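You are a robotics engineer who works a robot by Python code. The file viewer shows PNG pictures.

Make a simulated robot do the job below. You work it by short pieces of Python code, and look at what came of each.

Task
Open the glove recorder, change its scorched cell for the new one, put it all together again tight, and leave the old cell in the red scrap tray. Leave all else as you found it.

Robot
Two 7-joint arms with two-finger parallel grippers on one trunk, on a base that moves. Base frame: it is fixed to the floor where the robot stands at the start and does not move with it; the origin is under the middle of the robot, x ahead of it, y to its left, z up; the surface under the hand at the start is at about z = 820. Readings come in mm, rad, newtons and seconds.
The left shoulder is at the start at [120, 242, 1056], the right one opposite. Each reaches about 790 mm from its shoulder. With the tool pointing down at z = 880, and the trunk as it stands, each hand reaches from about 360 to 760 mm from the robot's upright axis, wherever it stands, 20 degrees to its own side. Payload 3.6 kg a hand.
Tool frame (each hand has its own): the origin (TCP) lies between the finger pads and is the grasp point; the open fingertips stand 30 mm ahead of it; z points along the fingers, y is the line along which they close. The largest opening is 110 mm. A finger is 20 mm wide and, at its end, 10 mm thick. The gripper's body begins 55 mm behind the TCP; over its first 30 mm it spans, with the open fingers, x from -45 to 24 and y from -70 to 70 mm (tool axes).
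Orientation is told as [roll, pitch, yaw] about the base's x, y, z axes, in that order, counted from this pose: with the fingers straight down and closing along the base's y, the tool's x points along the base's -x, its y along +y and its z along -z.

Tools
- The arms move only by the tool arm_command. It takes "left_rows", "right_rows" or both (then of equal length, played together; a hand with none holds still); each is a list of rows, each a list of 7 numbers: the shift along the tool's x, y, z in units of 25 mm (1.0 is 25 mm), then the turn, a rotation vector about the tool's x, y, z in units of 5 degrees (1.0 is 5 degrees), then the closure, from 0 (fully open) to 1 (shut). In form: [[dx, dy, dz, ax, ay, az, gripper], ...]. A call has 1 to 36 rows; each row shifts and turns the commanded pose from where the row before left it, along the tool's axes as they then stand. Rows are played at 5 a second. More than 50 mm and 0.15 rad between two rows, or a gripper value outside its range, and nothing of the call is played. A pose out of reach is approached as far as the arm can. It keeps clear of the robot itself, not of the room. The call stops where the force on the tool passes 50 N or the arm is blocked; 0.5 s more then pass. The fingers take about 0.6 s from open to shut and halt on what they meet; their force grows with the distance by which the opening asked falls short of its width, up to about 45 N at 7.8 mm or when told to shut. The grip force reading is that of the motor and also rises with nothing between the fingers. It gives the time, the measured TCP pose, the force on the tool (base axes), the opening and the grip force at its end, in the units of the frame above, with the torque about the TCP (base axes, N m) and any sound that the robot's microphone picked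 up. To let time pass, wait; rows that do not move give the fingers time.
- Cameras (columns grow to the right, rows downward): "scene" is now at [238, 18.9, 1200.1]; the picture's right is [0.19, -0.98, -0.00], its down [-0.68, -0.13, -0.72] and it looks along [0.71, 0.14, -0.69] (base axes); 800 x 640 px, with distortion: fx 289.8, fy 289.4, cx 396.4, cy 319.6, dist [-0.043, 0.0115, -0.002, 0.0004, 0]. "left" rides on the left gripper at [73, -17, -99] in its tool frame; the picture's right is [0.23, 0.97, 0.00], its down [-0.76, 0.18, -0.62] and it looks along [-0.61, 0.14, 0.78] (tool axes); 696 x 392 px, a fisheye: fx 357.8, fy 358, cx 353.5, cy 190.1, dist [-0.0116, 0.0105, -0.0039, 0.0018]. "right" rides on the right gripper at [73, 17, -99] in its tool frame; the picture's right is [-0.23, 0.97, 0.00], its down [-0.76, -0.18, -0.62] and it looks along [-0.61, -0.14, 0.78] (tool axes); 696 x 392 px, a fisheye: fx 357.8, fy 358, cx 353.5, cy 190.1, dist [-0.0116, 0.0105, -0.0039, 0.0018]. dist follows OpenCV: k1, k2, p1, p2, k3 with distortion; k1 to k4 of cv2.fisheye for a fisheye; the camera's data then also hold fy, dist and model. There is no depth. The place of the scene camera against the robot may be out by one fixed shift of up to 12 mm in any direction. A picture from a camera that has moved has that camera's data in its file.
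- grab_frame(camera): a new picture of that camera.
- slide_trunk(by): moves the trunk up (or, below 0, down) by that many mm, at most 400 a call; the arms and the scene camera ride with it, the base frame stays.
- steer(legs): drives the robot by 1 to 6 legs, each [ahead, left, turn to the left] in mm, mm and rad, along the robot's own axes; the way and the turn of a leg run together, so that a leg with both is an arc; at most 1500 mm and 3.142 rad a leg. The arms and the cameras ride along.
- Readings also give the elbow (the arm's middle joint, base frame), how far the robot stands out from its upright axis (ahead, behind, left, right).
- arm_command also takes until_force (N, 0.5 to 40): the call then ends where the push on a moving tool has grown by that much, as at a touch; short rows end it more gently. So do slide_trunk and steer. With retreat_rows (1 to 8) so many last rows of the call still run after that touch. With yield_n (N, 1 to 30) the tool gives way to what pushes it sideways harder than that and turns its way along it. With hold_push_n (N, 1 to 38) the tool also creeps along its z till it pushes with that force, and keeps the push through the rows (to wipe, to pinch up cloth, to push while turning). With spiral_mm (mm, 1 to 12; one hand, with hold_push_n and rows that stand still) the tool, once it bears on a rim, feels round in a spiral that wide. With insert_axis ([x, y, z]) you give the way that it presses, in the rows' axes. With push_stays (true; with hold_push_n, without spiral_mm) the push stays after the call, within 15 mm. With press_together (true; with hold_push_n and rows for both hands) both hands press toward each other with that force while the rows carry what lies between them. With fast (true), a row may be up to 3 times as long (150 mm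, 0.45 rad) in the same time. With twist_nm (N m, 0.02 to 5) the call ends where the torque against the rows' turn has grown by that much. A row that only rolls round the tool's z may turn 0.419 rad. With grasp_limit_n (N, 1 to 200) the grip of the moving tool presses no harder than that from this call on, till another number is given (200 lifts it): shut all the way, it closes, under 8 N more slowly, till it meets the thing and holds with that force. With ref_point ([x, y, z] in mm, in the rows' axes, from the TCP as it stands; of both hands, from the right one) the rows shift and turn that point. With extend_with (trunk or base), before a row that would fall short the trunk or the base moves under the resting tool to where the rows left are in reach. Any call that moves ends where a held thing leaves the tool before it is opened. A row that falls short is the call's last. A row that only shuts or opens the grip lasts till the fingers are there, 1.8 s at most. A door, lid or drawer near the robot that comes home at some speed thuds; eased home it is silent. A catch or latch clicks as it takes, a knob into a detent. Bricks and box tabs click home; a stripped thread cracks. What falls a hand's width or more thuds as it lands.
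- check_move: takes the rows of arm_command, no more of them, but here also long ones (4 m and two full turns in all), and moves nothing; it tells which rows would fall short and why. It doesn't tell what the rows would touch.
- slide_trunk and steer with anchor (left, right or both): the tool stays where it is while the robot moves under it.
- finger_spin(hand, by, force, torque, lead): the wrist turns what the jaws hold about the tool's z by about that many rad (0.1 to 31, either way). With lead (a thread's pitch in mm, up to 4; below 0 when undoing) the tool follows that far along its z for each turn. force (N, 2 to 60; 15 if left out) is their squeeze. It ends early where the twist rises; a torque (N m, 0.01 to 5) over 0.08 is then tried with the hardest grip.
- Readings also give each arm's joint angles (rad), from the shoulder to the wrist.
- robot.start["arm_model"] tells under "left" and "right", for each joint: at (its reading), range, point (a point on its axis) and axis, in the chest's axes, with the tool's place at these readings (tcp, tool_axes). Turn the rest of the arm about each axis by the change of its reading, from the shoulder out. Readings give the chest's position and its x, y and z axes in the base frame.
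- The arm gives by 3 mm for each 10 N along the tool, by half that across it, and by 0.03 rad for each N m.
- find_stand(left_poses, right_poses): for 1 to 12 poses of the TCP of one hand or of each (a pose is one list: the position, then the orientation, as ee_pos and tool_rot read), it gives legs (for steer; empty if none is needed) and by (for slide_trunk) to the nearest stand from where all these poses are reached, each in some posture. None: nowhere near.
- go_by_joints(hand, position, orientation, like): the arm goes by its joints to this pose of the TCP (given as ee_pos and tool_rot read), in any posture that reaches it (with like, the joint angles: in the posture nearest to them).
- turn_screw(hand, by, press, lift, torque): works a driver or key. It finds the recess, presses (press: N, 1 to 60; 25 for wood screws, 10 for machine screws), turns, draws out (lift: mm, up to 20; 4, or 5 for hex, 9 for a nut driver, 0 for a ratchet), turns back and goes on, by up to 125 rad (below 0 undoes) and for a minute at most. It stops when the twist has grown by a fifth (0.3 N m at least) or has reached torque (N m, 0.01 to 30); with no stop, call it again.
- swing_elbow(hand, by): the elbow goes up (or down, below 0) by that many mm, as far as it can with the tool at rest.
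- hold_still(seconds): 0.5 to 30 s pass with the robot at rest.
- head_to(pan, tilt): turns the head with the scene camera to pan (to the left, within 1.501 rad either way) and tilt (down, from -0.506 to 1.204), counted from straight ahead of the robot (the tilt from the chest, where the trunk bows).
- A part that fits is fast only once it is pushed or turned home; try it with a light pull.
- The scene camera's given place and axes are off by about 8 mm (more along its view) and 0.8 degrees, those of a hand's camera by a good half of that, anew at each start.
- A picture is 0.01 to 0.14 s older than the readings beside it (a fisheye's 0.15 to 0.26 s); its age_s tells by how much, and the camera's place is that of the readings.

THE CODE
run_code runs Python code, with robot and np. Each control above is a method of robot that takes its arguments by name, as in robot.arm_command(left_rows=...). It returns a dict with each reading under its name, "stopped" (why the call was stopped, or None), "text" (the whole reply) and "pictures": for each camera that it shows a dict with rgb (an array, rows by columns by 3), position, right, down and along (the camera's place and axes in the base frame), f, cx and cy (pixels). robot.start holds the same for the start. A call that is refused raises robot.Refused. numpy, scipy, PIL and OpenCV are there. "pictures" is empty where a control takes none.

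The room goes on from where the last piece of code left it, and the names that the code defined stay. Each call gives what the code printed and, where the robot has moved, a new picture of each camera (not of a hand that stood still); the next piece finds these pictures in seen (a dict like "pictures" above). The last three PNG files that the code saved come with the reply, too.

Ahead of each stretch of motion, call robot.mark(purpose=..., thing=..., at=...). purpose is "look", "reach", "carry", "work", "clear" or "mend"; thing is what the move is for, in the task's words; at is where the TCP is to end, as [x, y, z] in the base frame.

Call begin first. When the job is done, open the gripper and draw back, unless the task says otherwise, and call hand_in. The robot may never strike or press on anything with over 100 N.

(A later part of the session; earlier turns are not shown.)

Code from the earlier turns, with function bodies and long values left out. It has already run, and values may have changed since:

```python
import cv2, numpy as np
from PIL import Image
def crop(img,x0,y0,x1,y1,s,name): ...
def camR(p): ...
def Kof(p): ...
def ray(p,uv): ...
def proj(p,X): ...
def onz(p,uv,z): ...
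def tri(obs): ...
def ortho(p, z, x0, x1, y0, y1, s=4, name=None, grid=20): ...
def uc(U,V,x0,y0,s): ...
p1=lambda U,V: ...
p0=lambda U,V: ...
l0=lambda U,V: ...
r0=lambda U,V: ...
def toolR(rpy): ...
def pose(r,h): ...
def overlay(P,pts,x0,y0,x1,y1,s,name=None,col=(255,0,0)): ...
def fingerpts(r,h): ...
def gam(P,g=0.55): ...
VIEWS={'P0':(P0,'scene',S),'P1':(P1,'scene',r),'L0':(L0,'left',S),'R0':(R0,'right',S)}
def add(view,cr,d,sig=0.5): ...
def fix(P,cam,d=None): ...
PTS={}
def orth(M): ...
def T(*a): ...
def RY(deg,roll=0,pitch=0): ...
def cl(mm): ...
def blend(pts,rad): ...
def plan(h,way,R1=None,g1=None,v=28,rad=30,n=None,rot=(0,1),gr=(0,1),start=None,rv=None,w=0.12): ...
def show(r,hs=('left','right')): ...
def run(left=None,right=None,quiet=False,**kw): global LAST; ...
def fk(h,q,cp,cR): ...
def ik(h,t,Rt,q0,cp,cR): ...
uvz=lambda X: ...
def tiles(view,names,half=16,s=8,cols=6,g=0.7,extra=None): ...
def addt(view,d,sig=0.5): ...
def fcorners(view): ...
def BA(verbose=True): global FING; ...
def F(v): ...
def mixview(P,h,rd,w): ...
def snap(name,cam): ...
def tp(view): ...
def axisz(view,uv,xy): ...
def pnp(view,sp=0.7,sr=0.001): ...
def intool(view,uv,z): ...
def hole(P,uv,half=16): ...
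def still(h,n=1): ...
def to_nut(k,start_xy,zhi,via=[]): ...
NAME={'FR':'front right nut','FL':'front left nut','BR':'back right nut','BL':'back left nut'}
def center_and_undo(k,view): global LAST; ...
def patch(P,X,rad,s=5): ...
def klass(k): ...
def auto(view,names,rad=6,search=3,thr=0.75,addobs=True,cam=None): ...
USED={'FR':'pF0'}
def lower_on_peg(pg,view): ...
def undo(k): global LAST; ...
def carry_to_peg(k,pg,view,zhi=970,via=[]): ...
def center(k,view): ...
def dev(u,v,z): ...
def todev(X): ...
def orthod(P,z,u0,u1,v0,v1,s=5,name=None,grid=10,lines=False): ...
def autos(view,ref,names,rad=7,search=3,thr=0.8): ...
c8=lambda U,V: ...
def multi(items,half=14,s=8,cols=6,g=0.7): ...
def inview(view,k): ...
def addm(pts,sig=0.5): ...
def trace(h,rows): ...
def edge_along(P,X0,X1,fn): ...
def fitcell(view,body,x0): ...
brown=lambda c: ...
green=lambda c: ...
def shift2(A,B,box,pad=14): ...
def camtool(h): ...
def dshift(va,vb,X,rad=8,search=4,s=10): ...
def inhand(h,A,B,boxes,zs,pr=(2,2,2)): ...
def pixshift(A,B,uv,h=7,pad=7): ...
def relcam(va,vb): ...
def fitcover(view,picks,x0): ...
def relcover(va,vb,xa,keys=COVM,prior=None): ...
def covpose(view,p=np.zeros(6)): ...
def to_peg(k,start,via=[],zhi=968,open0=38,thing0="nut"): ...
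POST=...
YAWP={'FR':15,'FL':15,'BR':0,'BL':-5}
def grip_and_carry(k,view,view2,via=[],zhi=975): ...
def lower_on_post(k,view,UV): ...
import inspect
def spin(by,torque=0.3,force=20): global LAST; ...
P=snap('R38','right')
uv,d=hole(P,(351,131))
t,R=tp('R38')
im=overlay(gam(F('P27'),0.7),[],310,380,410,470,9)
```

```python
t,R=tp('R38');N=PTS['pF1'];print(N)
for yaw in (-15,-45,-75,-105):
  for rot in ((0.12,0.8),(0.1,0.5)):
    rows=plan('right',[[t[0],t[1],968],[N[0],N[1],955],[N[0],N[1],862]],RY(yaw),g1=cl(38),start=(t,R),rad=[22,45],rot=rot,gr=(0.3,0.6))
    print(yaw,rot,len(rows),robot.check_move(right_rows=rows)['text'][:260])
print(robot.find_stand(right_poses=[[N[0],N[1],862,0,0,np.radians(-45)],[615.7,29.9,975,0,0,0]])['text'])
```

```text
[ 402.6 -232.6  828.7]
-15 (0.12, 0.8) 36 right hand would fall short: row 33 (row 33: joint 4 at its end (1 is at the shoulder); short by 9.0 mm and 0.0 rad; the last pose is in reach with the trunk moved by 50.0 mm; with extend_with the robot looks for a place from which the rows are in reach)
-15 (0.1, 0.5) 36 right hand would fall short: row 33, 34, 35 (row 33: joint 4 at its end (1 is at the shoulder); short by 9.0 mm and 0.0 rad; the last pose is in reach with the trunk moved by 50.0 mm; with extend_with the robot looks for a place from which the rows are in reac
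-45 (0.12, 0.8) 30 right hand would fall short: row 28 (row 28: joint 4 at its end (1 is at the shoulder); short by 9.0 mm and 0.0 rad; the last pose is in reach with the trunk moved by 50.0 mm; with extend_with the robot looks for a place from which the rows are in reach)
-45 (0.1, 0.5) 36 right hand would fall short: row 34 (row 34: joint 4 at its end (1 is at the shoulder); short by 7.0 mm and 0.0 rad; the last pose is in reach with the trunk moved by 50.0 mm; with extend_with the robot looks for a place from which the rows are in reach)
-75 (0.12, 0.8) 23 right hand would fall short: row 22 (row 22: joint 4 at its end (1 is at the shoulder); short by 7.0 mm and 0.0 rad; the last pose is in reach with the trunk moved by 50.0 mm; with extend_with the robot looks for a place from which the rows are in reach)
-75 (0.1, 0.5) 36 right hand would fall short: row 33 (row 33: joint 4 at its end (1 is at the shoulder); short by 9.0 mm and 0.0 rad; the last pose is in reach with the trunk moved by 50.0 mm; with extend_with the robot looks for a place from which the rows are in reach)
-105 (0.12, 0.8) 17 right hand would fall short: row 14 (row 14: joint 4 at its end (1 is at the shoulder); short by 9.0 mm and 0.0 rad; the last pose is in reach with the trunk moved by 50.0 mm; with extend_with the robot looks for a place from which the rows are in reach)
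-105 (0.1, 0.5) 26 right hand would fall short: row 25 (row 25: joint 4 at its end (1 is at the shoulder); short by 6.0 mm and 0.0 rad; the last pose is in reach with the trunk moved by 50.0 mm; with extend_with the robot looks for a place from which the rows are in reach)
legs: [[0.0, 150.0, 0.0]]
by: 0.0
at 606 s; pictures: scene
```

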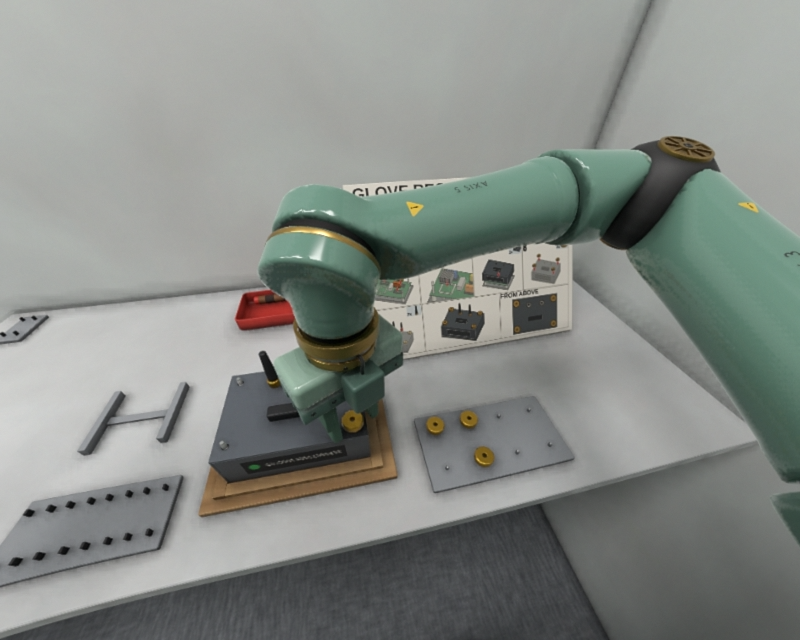

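```python
a=overlay(gam(F('P2'),0.7),[],325,395,385,455,10);b=overlay(gam(F('P27'),0.7),[],325,395,385,455,10)
Image.fromarray(np.hstack([a,b])).save('b.png')
robot.mark(purpose="clear", thing="front-right thumb nut", at=[489.3,-90,974])
LAST=robot.slide_trunk(by=45);show(LAST);print(LAST['chest position'],LAST['chest axes'])
t,R=pose(LAST,'right');N=PTS['pF1']
rows=plan('right',[[N[0],N[1],960],[N[0],N[1],862]],RY(-45),g1=cl(38),start=(t,R),rad=45,rot=(0,0.75),gr=(0.3,0.6))
print(len(rows),robot.check_move(right_rows=rows)['text'])
```

```text
left [546.6, 286.9, 1054.8] [-0.11, -0.11, 34.66] F [-0.1, -0.4, 0.1] T [-0.01, 0.05, 0.0] gap 49.7 gf 0.1 j [2.258, 1.173, -1.63, 1.957, -2.121, 2.314, -2.47]
right [489.9, -90.0, 974.7] [-0.69, 0.0, -167.25] F [0.5, 0.0, -0.2] T [0.02, 0.08, 0.01] gap 39.4 gf 0.0 j [2.082, 0.391, -1.651, 1.953, -1.885, 1.799, 0.66]
t 607.3 stopped None {}
[151.9, -12.4, 1103.2] [[0.9676, -0.0966, -0.2335], [0.0993, 0.9951, -0.0002], [0.2323, -0.0229, 0.9724]]
27 every row is in reach
at 607 s; pictures: scene, right, left, b.png
```

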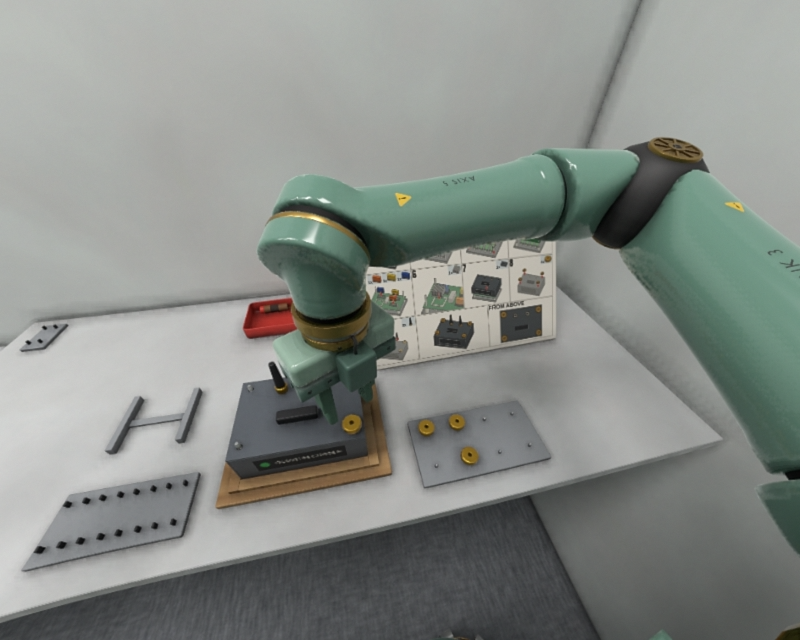

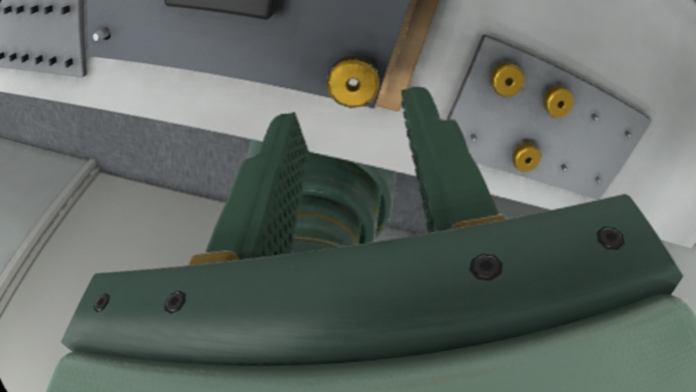

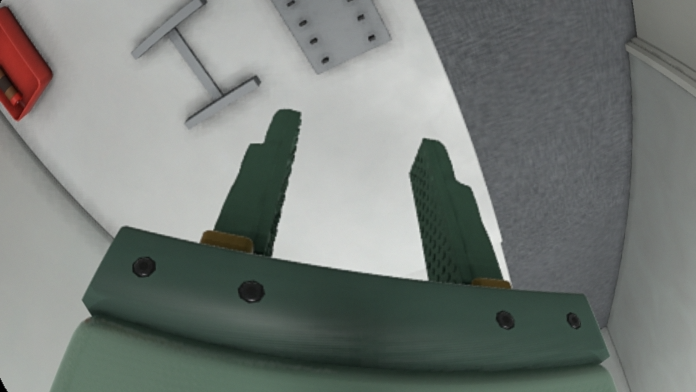

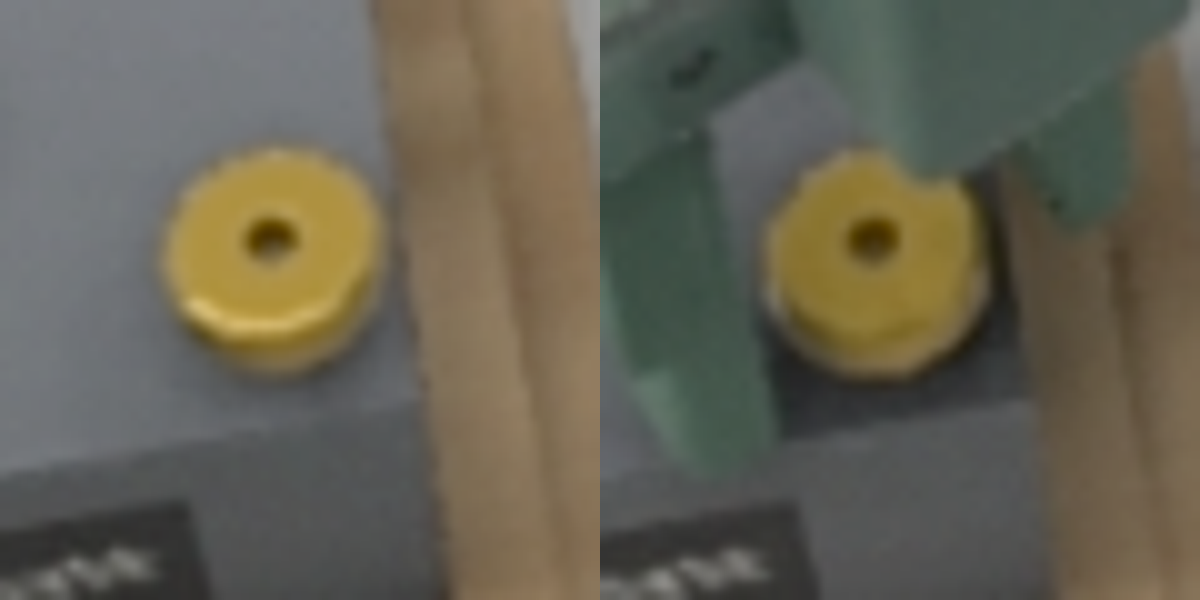

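```python
robot.mark(purpose="reach", thing=NAME['BL']+" on its peg", at=[N[0],N[1],862])
run(right=rows+[[0,0,0,0,0,0,cl(38)]]*2)
P=snap('R39','right');uv,d=hole(P,(352,134));print(uv,d,intool('R39',uv,19))
```

```text
right [402.8, -231.9, 863.6] [0.34, -0.29, -45.09] F [-0.1, -0.5, -0.2] T [0.03, 0.0, -0.04] gap 38.8 gf 0.0 j [2.042, 0.888, -2.046, 2.44, -2.138, 1.51, -1.36]
t 613.2 stopped None {'left_mean force': [-0.03, 0.18, -0.1], 'right_mean force': [-0.24, -0.33, -0.19], "right joints allow a turn about the tool's z of": [5.061, -1.745]}
[352.7 135.1] 15.996292062724871 [ 0.3  0.4 19. ]
at 613 s; pictures: scene, right
```

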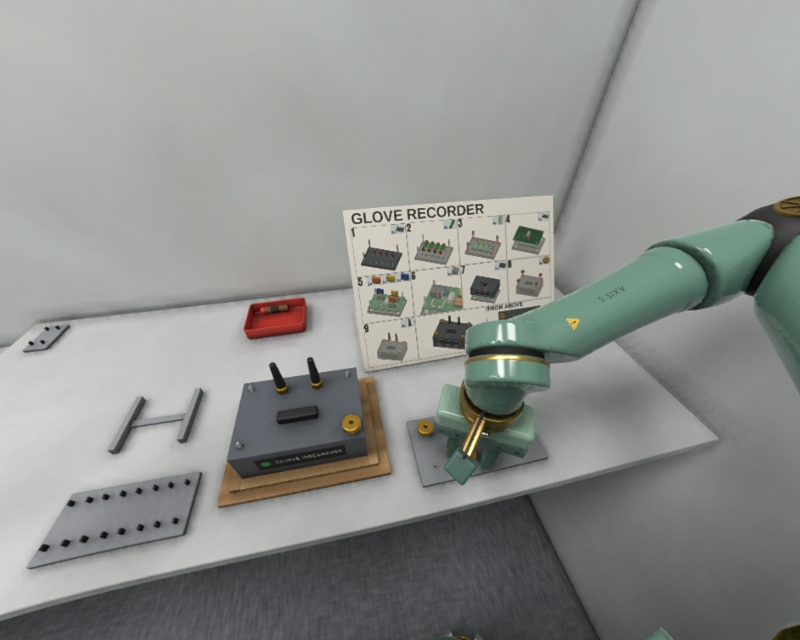

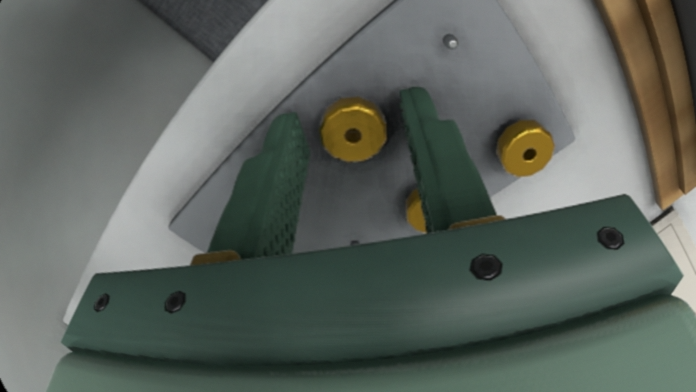

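```python
grip_and_carry('BL','R39','R40',via=[[545,30,975]])
```

```text
corr [0.  0.2 0. ]
right [402.8, -231.5, 863.5] [0.23, -0.29, -45.09] F [0.2, -0.5, -0.1] T [0.03, 0.03, 0.03] gap 23.2 gf 44.6 j [2.042, 0.888, -2.044, 2.438, -2.136, 1.51, -1.36]
t 614.4 stopped None {'left_mean force': [-0.34, -0.65, 0.2], 'right_mean force': [-0.28, 0.04, -0.07], "right joints allow a turn about the tool's z of": [4.887, -1.745]}
right [617.6, 30.1, 969.5] [0.23, 0.06, -5.33] F [-0.9, -0.5, -0.5] T [-0.01, -0.01, -0.01] gap 23.2 gf 45.6 j [2.096, -0.176, -1.871, 1.011, -1.662, 1.731, -2.567]
t 618.9 stopped None {'left_mean force': [-0.34, 0.24, 0.19], 'right_mean force': [0.23, -0.18, -0.57], "right joints allow a turn about the tool's z of": [5.585, -0.349]}
nut [ 0.3  0.5 19. ] tool [[ 47.   73.6 969.1]] post in tool [ 1.4  0.2 65.1]
at 619 s; pictures: scene, right, a.png
```

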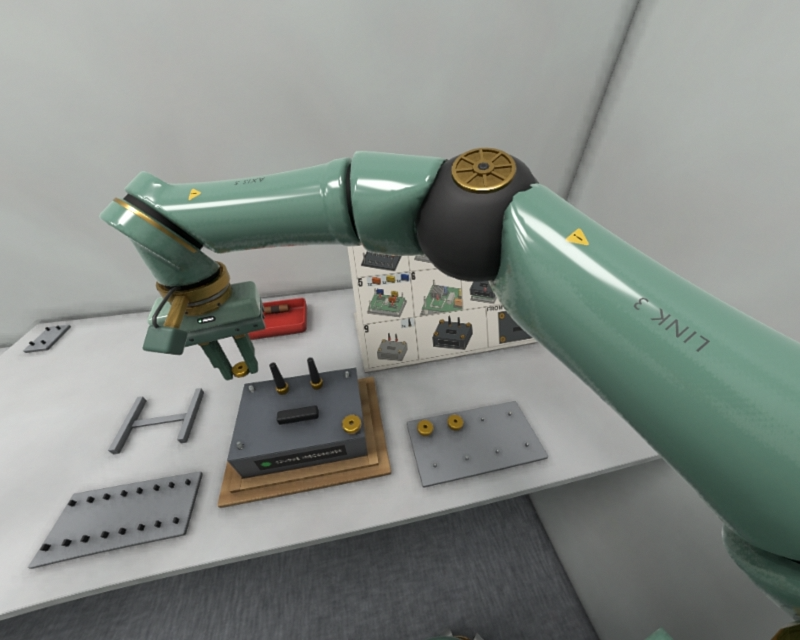

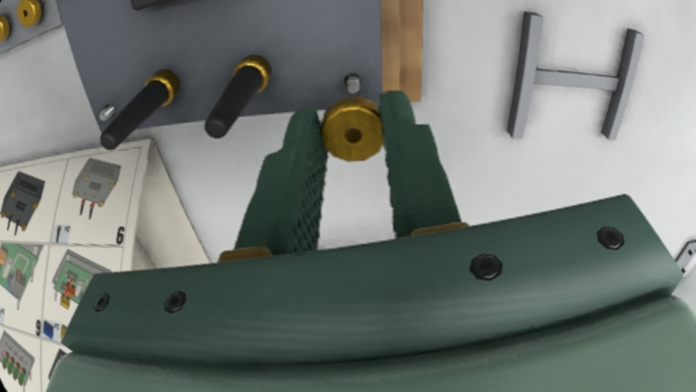

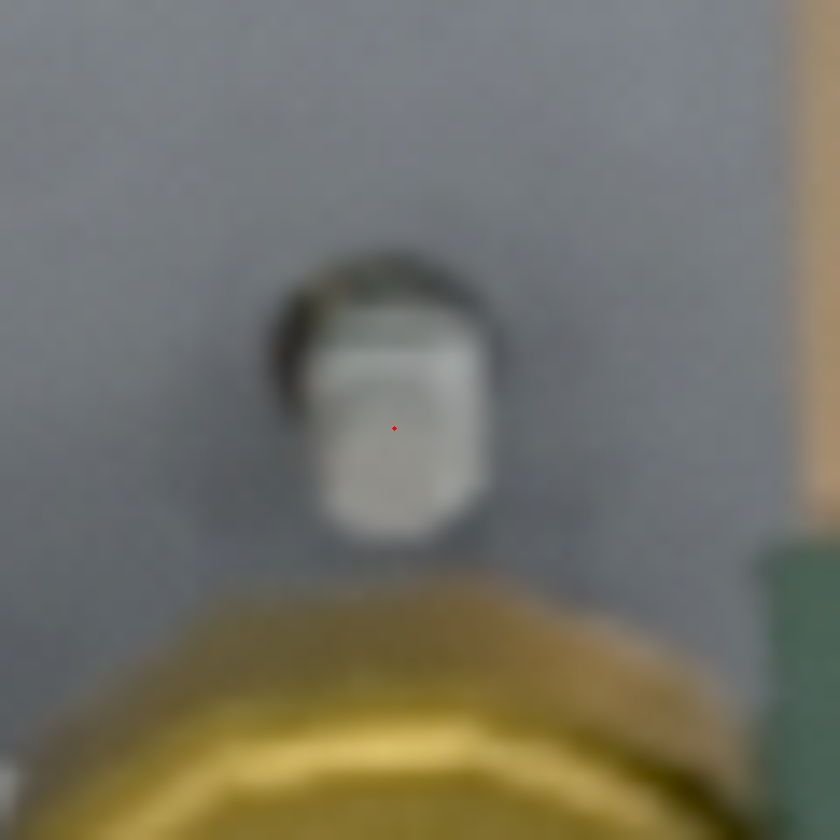

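```python
def seat_on_post(k,view,UV):
    t,R=tp(view);uv,d=hole(VIEWS[view][0],(352,134));nut=intool(view,uv,19);tip=intool(view,uc(*UV,325,55,14),t[2]-904)
    X=t+R@tip;Rt=RY(YAWP[k]);tg=X-Rt@np.r_[nut[:2],0];print('corr',R.T@(tg-t),'post',todev(X))
    run(right=plan('right',[[tg[0],tg[1],943]],Rt,start=(t,R),v=11),quiet=True)
    robot.mark(purpose="work", thing=NAME[k]+" on to its post", at=[tg[0],tg[1],934])
    return run(right=still('right',4),hold_push_n=8,spiral_mm=2.5)
r=seat_on_post('BL','R40',(397,475))
```

```text
corr [-0.7 -0.5 65.1] post [[ 47.2  73.8 904. ]]
right [616.2, 30.1, 934.9] [-0.17, 0.17, -4.7] F [-4.0, -6.3, 0.7] T [-0.02, 0.07, 0.0] gap 23.2 gf 44.6 j [2.033, -0.185, -1.897, 1.019, -1.681, 1.672, -2.538]
t 626.7 stopped stopped in row 4 (right hand): it sank and bears again, or is held from two sides; the commanded pose is now the measured one {'left_mean force': [-0.07, 0.07, -0.08], 'right_mean force': [-2.45, -0.05, 6.73], "right joints allow a turn about the tool's z of": [5.585, -0.349], 'the right tool went since the first touch': [0.0, 0.9, -0.1], 'stopped in row 4 (right hand)': 'it sank and bears again, or is held from two sides; the commanded pose is now the measured one'}
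at 627 s; pictures: scene, right
```

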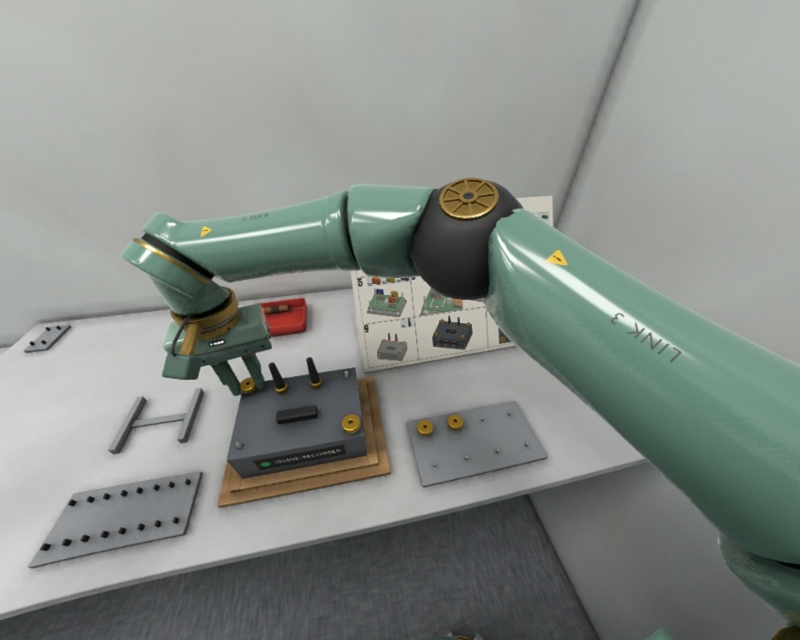

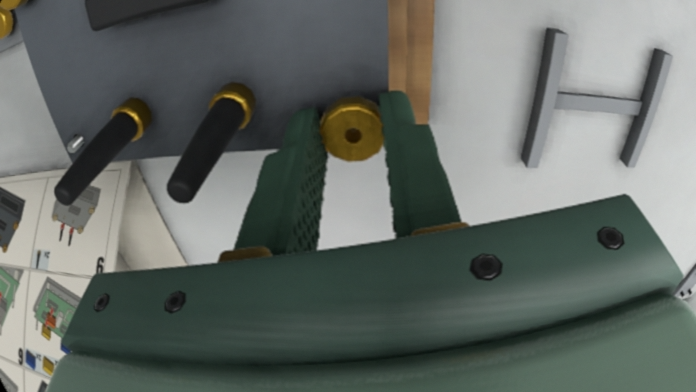

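```python
robot.mark(purpose="work", thing=NAME['BL']+", screw down tight", at=[616,29.3,929])
def ease():
    t,R=pose(LAST,'right');f=np.array(LAST['right_force']);f[2]=0
    if np.linalg.norm(f)>3:
        d=R.T@(f*0.15);run(right=[[*(d/25),0,0,0,1]])
ease()
r=spin(28)
```

```text
right [616.2, 30.0, 934.9] [-0.17, 0.11, -4.58] F [0.1, -1.1, 1.8] T [-0.01, 0.07, -0.05] gap 23.2 gf 45.0 j [2.035, -0.18, -1.895, 1.028, -1.681, 1.669, -2.531]
t 627.1 stopped None {"right joints allow a turn about the tool's z of": [5.585, -0.349]}
right [616.6, 31.0, 932.4] [0.11, -0.52, -165.01] F [-0.3, 0.2, 0.2] T [0.01, 0.02, 0.0] gap 36.3 gf 0.1 j [2.039, -0.192, -1.92, 1.007, -1.651, 1.658, 0.255]
t 691.6 stopped the twist at the wrist rose to the torque asked for {'left_mean force': [0.19, -0.21, -0.03], 'right_mean force': [-0.22, -0.24, -0.31], 'fingers rolled': 19.426, 'strokes': 8}
at 692 s; pictures: scene, right
```

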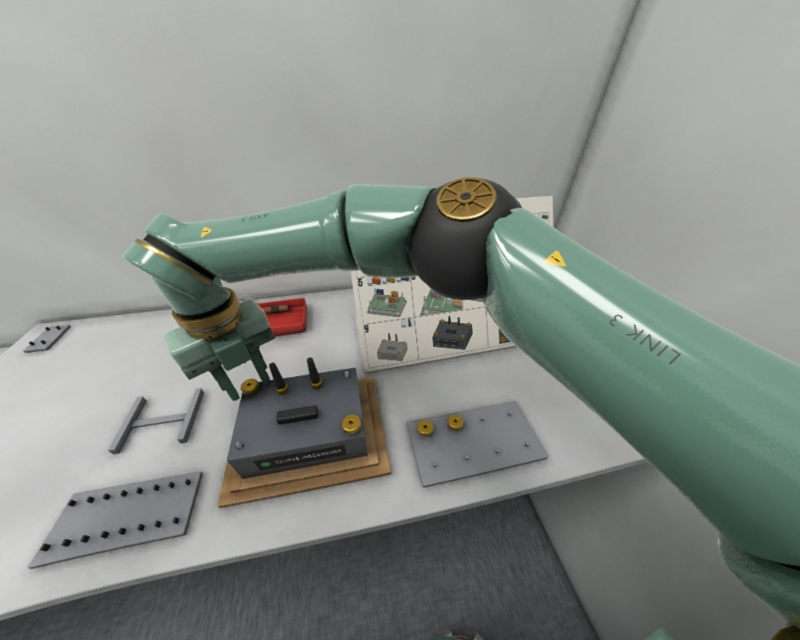

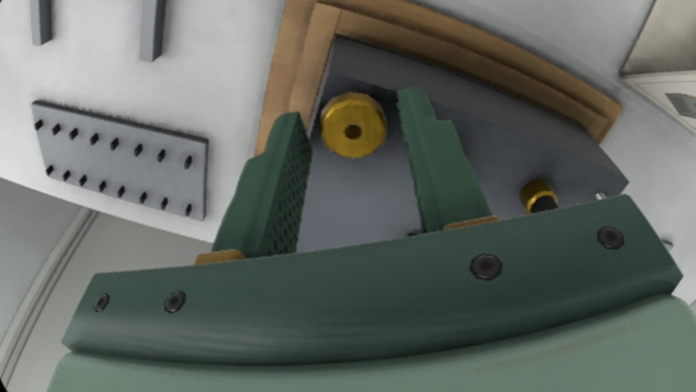

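```python
P=snap('R41','right');PS=snap('P28','scene')
uv,d=hole(P,(353,131));t,R=tp('R41');print(uv,d,t)
for z in (19,20,21,22,23,24): print(z,intool('R41',uv,z), todev(t+R@intool('R41',uv,z)))
ims=[overlay(gam(F(v),0.7),[],300,70,410,180,5) for v in ('R41','R38','R16','R3')]
Image.fromarray(np.vstack([np.hstack(ims[:2]),np.hstack(ims[2:])])).save('a.png')
X=[[616.3,29.8,z] for z in (908.5,911.5)]
def win(v,X,h=22,s=12):
    u,w=np.round(proj(F(v),X)[0]).astype(int);return overlay(gam(F(v),0.7),X,u-h,w-h,u+h,w+h,s)
Image.fromarray(np.hstack([win('P2',X),win('P28',X)])).save('b.png')
```

```text
[352.7 131.3] 16.174391416906634 [616.8  30.9 932.2]
19 [ 1.9  0.7 19. ] [[ 48.2  75.2 913.2]]
20 [ 1.3  0.6 20. ] [[ 47.7  75.  912.2]]
21 [ 0.8  0.5 21. ] [[ 47.1  74.8 911.2]]
22 [ 0.3  0.3 22. ] [[ 46.6  74.7 910.2]]
23 [-0.3  0.2 23. ] [[ 46.   74.5 909.2]]
24 [-0.8  0.1 24. ] [[ 45.5  74.3 908.2]]
at 692 s; pictures: a.png, b.png
```

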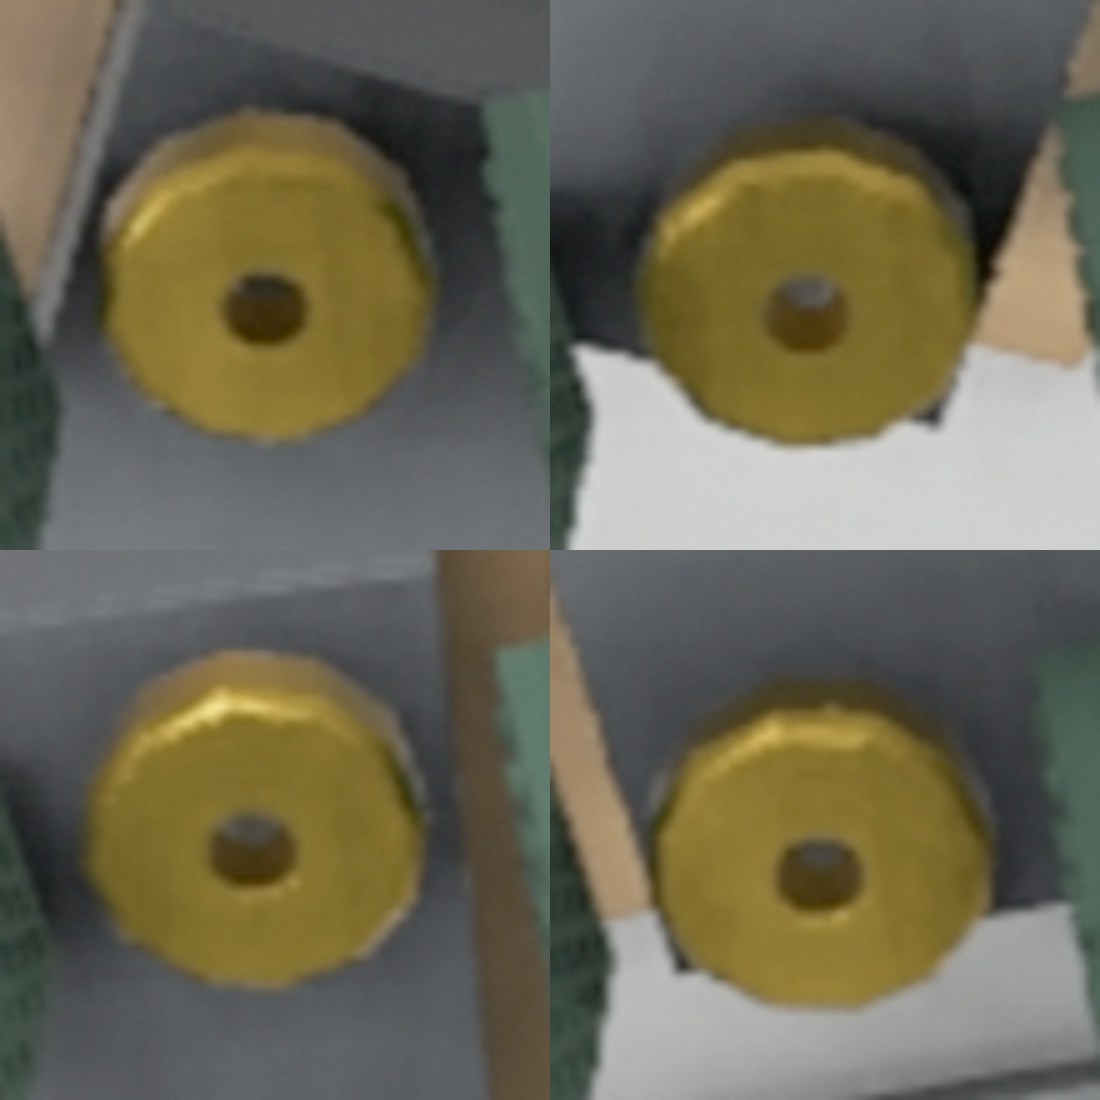

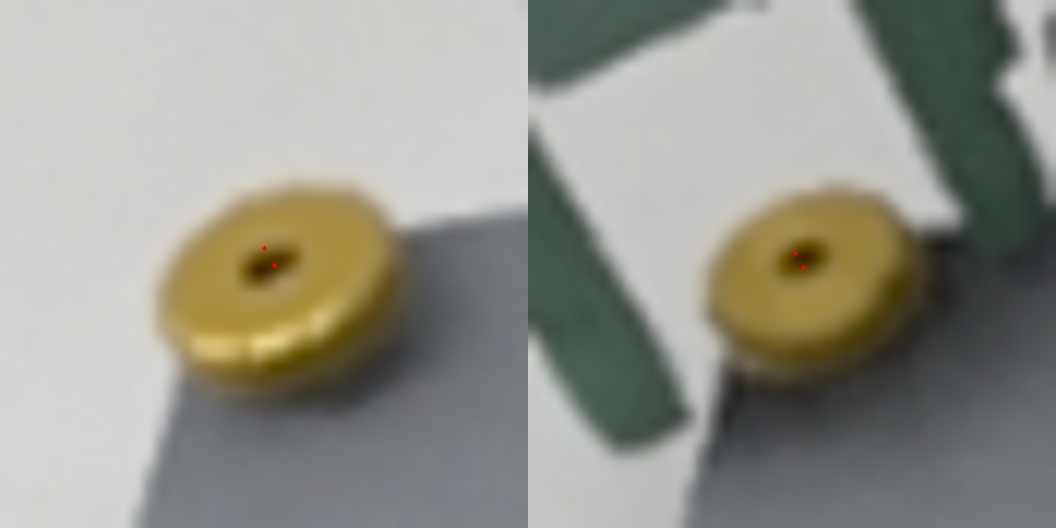

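```python
def bore(v,uv0,h=12,s=16):
    P=VIEWS[v][0];uv,d=hole(P,uv0)
    M=np.array([[s,0,(h+.5)*s-.5-uv[0]*s],[0,s,(h+.5)*s-.5-uv[1]*s]],float)
    W=cv2.warpAffine(P['rgb'].astype(np.float32),M,((2*h+1)*s,(2*h+1)*s),flags=cv2.INTER_CUBIC)
    a=(255*np.clip(W/160,0,1)**0.7).astype(np.uint8)
    q=np.clip((W[...,2]+2)/(W[...,0]+2),0,1);b=np.repeat((q*255).astype(np.uint8)[...,None],3,2)
    c=(h)*s+s//2;prof=q[:,c-s:c+s].mean(1)[c-8*s:c+4*s:s]
    print(v,uv,round(d,1),np.round(prof,2).tolist())
    return np.vstack([a,b])
np.set_printoptions(precision=2,suppress=True)
Image.fromarray(np.hstack([bore('R41',(353,131)),bore('R38',(351,132)),bore('R16',(350,130)),bore('R3',(353,135))])).save('a.png')
```

```text
R41 [352.7  131.26] 16.2 [0.4000000059604645, 0.4399999976158142, 0.4300000071525574, 0.5199999809265137, 0.6000000238418579, 0.5099999904632568, 0.3499999940395355, 0.20999999344348907, 0.1599999964237213, 0.12999999523162842, 0.12999999523162842, 0.12999999523162842]
R38 [350.67 132.26] 16.6 [0.44999998807907104, 0.6100000143051147, 0.7799999713897705, 0.8700000047683716, 0.8899999856948853, 0.8100000023841858, 0.6800000071525574, 0.4300000071525574, 0.20000000298023224, 0.14000000059604645, 0.12999999523162842, 0.12999999523162842]
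R16 [349.84 129.46] 16.6 [0.38999998569488525, 0.5099999904632568, 0.6600000262260437, 0.7799999713897705, 0.8199999928474426, 0.7799999713897705, 0.6700000166893005, 0.5, 0.33000001311302185, 0.2199999988079071, 0.17000000178813934, 0.1599999964237213]
R3 [353.37 134.39] 16.7 [0.41999998688697815, 0.5199999809265137, 0.6200000047683716, 0.7699999809265137, 0.8199999928474426, 0.75, 0.6100000143051147, 0.44999998807907104, 0.28999999165534973, 0.20999999344348907, 0.20999999344348907, 0.20000000298023224]
at 692 s; pictures: a.png
```

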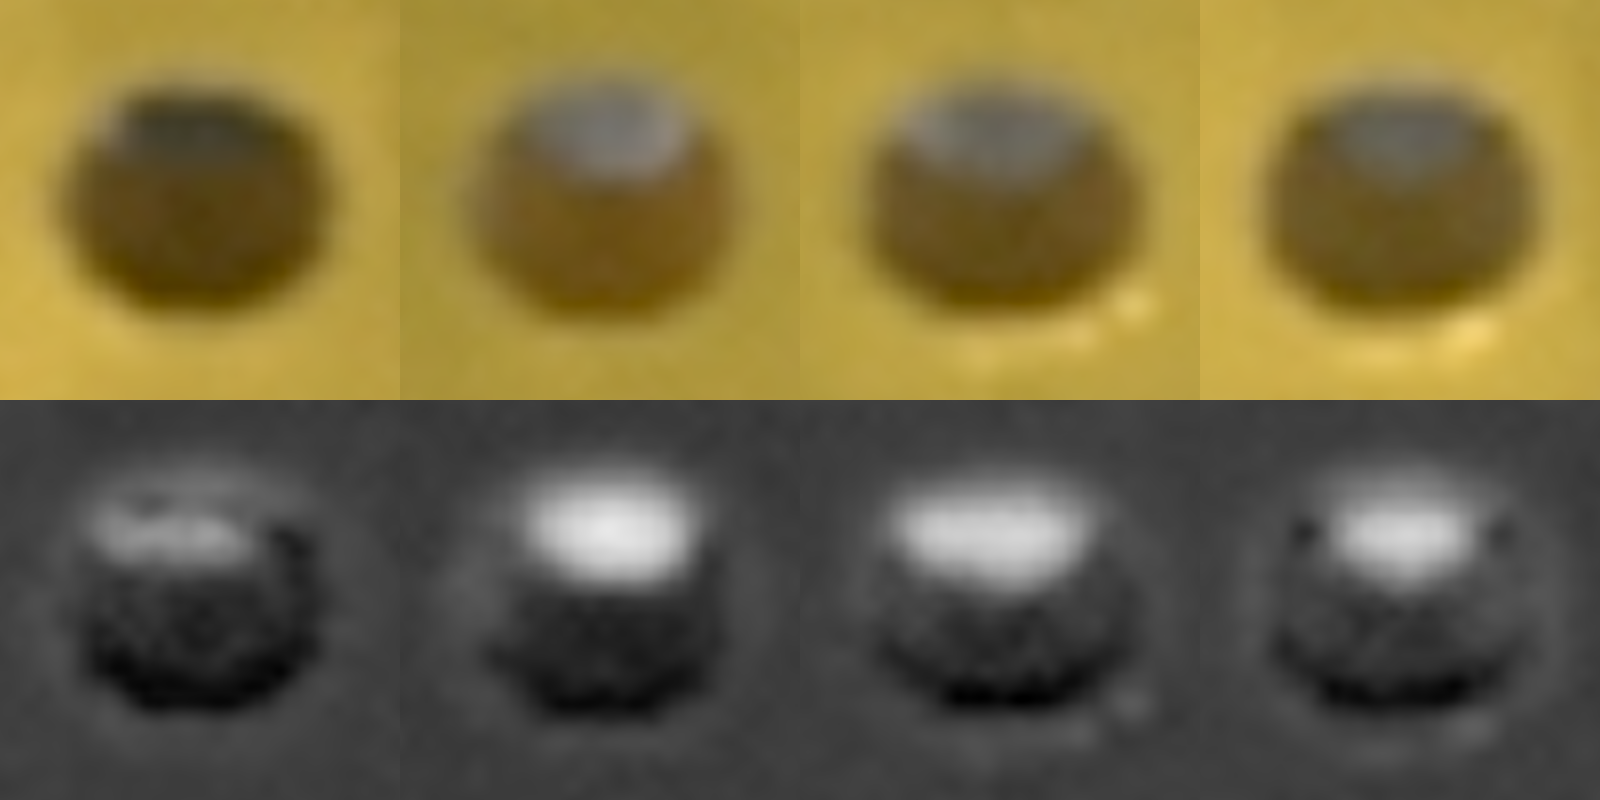

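```python
to_peg('FL',tp('R41'),via=[[545,32,982]],zhi=980)
P=snap('R42','right');uv,d=hole(P,(352,134));print(uv,d,intool('R42',uv,19))
```

```text
right [456.7, -247.8, 860.3] [0.06, -0.23, -44.98] F [0.0, 0.4, 0.1] T [-0.04, 0.0, 0.0] gap 37.5 gf 0.0 j [2.14, 0.812, -2.192, 2.222, -1.981, 1.346, -1.492]
t 697.9 stopped None {'left_mean force': [-0.21, -0.71, -0.17], 'right_mean force': [0.45, 0.66, 0.05], "right joints allow a turn about the tool's z of": [5.061, -1.571]}
[350.23 136.61] 16.524832634853503 [-0.09 -0.64 19.  ]
at 698 s; pictures: scene, right
```

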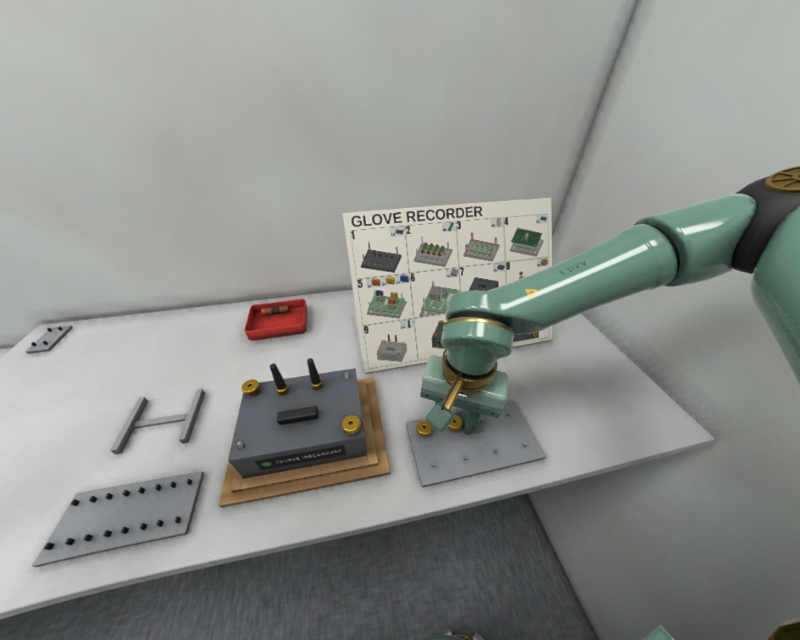

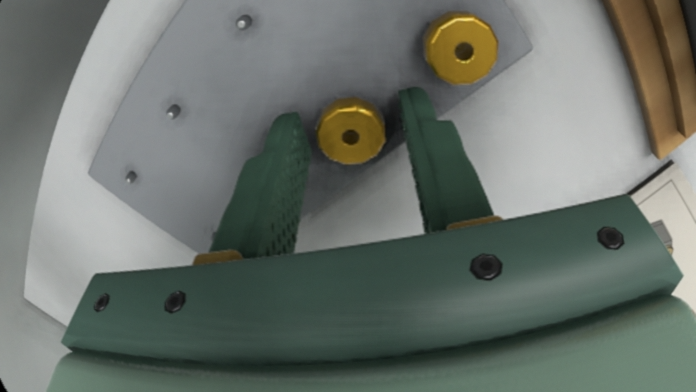

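```python
def grip_and_carry(k,view,view2,via=[],zhi=975):
    uv,d=hole(VIEWS[view][0],(352,134));zn=(19+tp(view)[0][2]-843)/2;e=intool(view,uv,zn)-[0.3,0.2,19];print('corr',e);assert np.linalg.norm(e)<5
    run(right=[[*(e/25),0,0,0,cl(31)]]+[[0,0,0,0,0,0,1]]*2)
    assert 22<LAST['right_finger_gap']<26
    X=POST[k];robot.mark(purpose="carry", thing=NAME[k]+" on to its post", at=[X[0],X[1],943])
    t,R=pose(LAST,'right');t[:2]=PTS[USED[k]][:2];t[2]=862
    rows=plan('right',[[t[0],t[1],zhi]]+via+[[X[0],X[1],zhi],[X[0],X[1],968]],RY(YAWP[k]),start=(t,R),rad=[45]+[30]*len(via)+[6],rot=(0.15,0.85))
    c=robot.check_move(right_rows=rows)['text'];assert 'every' in c,c
    run(right=rows+still('right',2));P=snap(view2,'right');t,R=tp(view2)
    uv,d=hole(P,(352,134));print('nut',intool(view2,uv,19),'tool',todev(t),'post in tool',R.T@(X-t))
    im=overlay(gam(F(view2),0.7),[X],325,55,385,115,14);Image.fromarray(im).save('a.png')
grip_and_carry('FL','R42','R43')
```

```text
corr [ 0.21 -0.69 -1.08]
right [456.5, -247.2, 860.6] [0.06, -0.23, -44.98] F [-0.1, -0.7, 0.3] T [0.01, -0.02, 0.01] gap 23.0 gf 44.6 j [2.145, 0.817, -2.192, 2.225, -1.979, 1.349, -1.494]
t 698.8 stopped None {'left_mean force': [-0.03, -0.13, -0.01], 'right_mean force': [0.03, 0.3, 0.09], "right joints allow a turn about the tool's z of": [5.061, -1.571]}
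right [529.2, 52.4, 969.1] [0.46, -0.11, 14.95] F [0.5, -0.3, -0.5] T [0.03, 0.0, -0.01] gap 23.0 gf 44.7 j [2.194, -0.12, -1.861, 1.421, -1.573, 1.564, -2.538]
t 702.9 stopped None {'left_mean force': [0.28, 0.29, -0.21], 'right_mean force': [0.04, 0.33, -0.6], "right joints allow a turn about the tool's z of": [5.411, -0.349]}
nut [ 0.02  0.04 19.  ] tool [[-44.3   73.08 969.48]] post in tool [ 1.74  1.12 65.49]
at 703 s; pictures: scene, right, a.png
```

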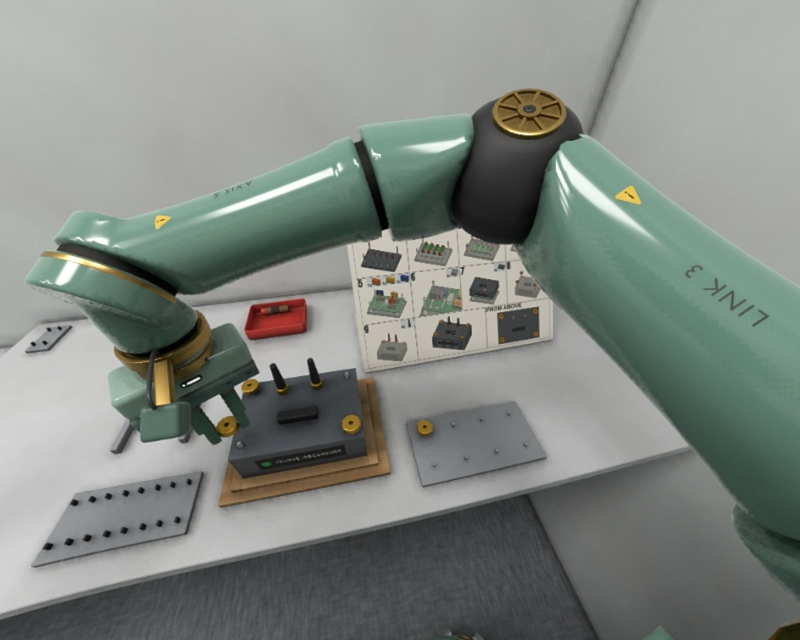

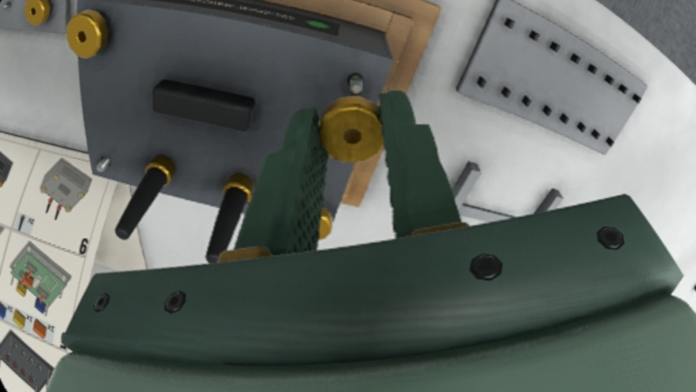

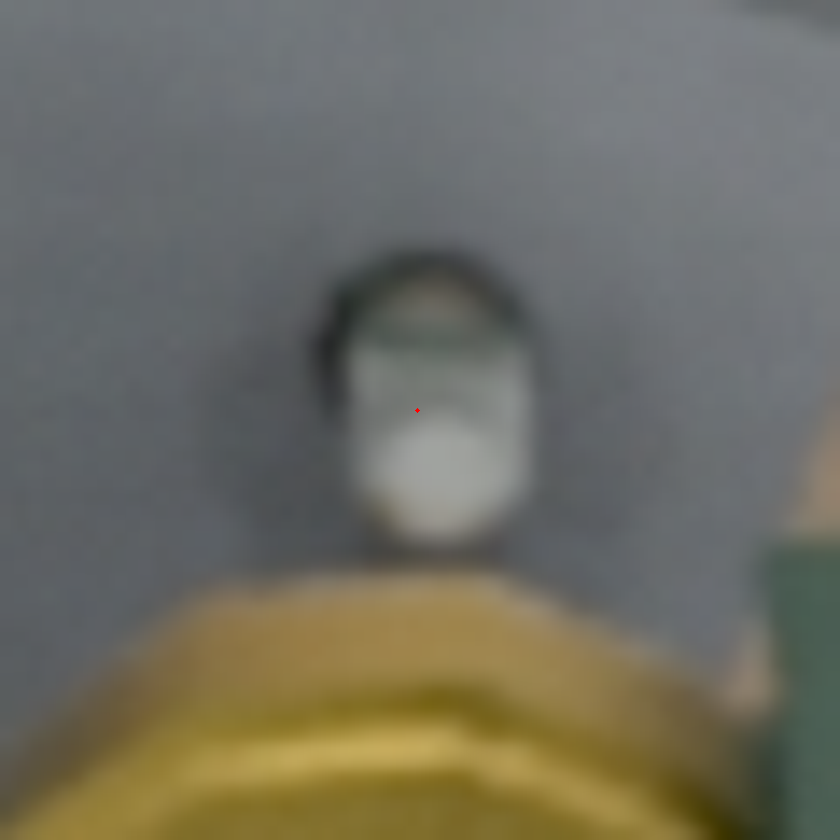

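```python
r=seat_on_post('FL','R43',(440,477))
```

```text
corr [-0.88  1.28 65.48] post [[-44.34  75.22 904.02]]
right [528.3, 52.6, 930.7] [0.0, -0.57, 14.73] F [0.8, 2.4, -1.2] T [0.01, 0.04, -0.02] gap 23.0 gf 45.3 j [2.131, -0.136, -1.902, 1.442, -1.618, 1.492, -2.471]
t 709.7 stopped stopped in row 4 (right hand): it sank and bears again, or is held from two sides; the commanded pose is now the measured one {'left_mean force': [-0.14, 0.02, -0.05], 'right_mean force': [0.43, 0.22, 6.21], "right joints allow a turn about the tool's z of": [5.411, -0.524], 'the right tool went since the first touch': [-0.9, -0.9, 0.0], 'stopped in row 4 (right hand)': 'it sank and bears again, or is held from two sides; the commanded pose is now the measured one'}
at 710 s; pictures: scene, right
```

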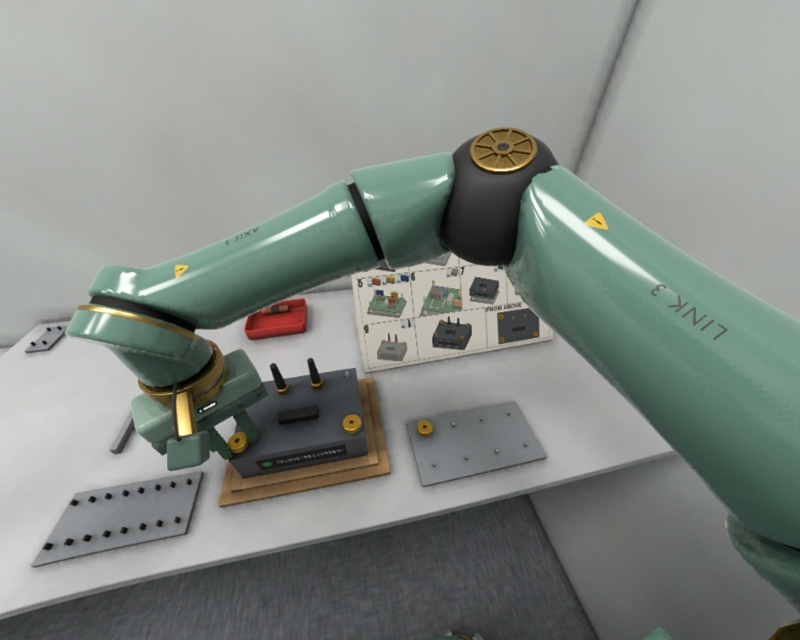

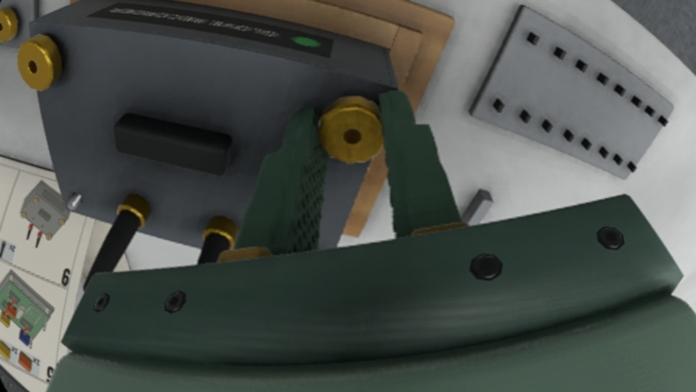

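```python
robot.mark(purpose="work", thing=NAME['FL']+", screw down tight", at=[528.3,53,926])
r=spin(28)
P=snap('R44','right');PS=snap('P29','scene')
uv,d=hole(P,(352,133));t,R=tp('R44');print(uv,d,t)
for z in (17,18,19,20,21): print(z,intool('R44',uv,z), todev(t+R@intool('R44',uv,z)))
Image.fromarray(np.hstack([bore('R44',uv),bore('R13',(352,133)),bore('R41',(353,131)),bore('R38',(351,132))])).save('a.png')
```

```text
right [527.4, 53.9, 929.8] [-0.23, 1.2, -147.88] F [-0.2, -0.5, 1.4] T [0.04, 0.04, 0.0] gap 36.6 gf 0.0 j [2.103, -0.124, -1.878, 1.447, -1.662, 1.503, 0.379]
t 773.8 stopped the twist at the wrist rose to the torque asked for {'left_mean force': [0.35, -0.14, 0.0], 'right_mean force': [0.09, -0.2, 0.04], 'fingers rolled': 19.251, 'strokes': 8}
[351.21 134.55] 16.845571036116567 [527.87  53.58 928.98]
17 [ 1.79  0.18 17.  ] [[-43.92  75.51 912.02]]
18 [ 1.23  0.04 18.  ] [[-44.39  75.22 911.01]]
19 [ 0.68 -0.1  19.  ] [[-44.86  74.93 910.  ]]
20 [ 0.12 -0.24 20.  ] [[-45.33  74.63 908.99]]
21 [-0.44 -0.38 21.  ] [[-45.8   74.34 907.98]]
R44 [351.2  134.53] 16.9 [0.5099999904632568, 0.6700000166893005, 0.8399999737739563, 0.9399999976158142, 0.949999988079071, 0.9100000262260437, 0.800000011920929, 0.6100000143051147, 0.36000001430511475, 0.20999999344348907, 0.18000000715255737, 0.18000000715255737]
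R13 [351.87 134.67] 16.5 [0.4399999976158142, 0.5400000214576721, 0.699999988079071, 0.8399999737739563, 0.8700000047683716, 0.8399999737739563, 0.7300000190734863, 0.5299999713897705, 0.2800000011920929, 0.1599999964237213, 0.15000000596046448, 0.18000000715255737]
R41 [352.7  131.26] 16.2 [0.4000000059604645, 0.4399999976158142, 0.4300000071525574, 0.5199999809265137, 0.6000000238418579, 0.5099999904632568, 0.3499999940395355, 0.20999999344348907, 0.1599999964237213, 0.12999999523162842, 0.12999999523162842, 0.12999999523162842]
R38 [350.67 132.26] 16.6 [0.44999998807907104, 0.6100000143051147, 0.7799999713897705, 0.8700000047683716, 0.8899999856948853, 0.8100000023841858, 0.6800000071525574, 0.4300000071525574, 0.20000000298023224, 0.14000000059604645, 0.12999999523162842, 0.12999999523162842]
at 774 s; pictures: scene, right, a.png
```

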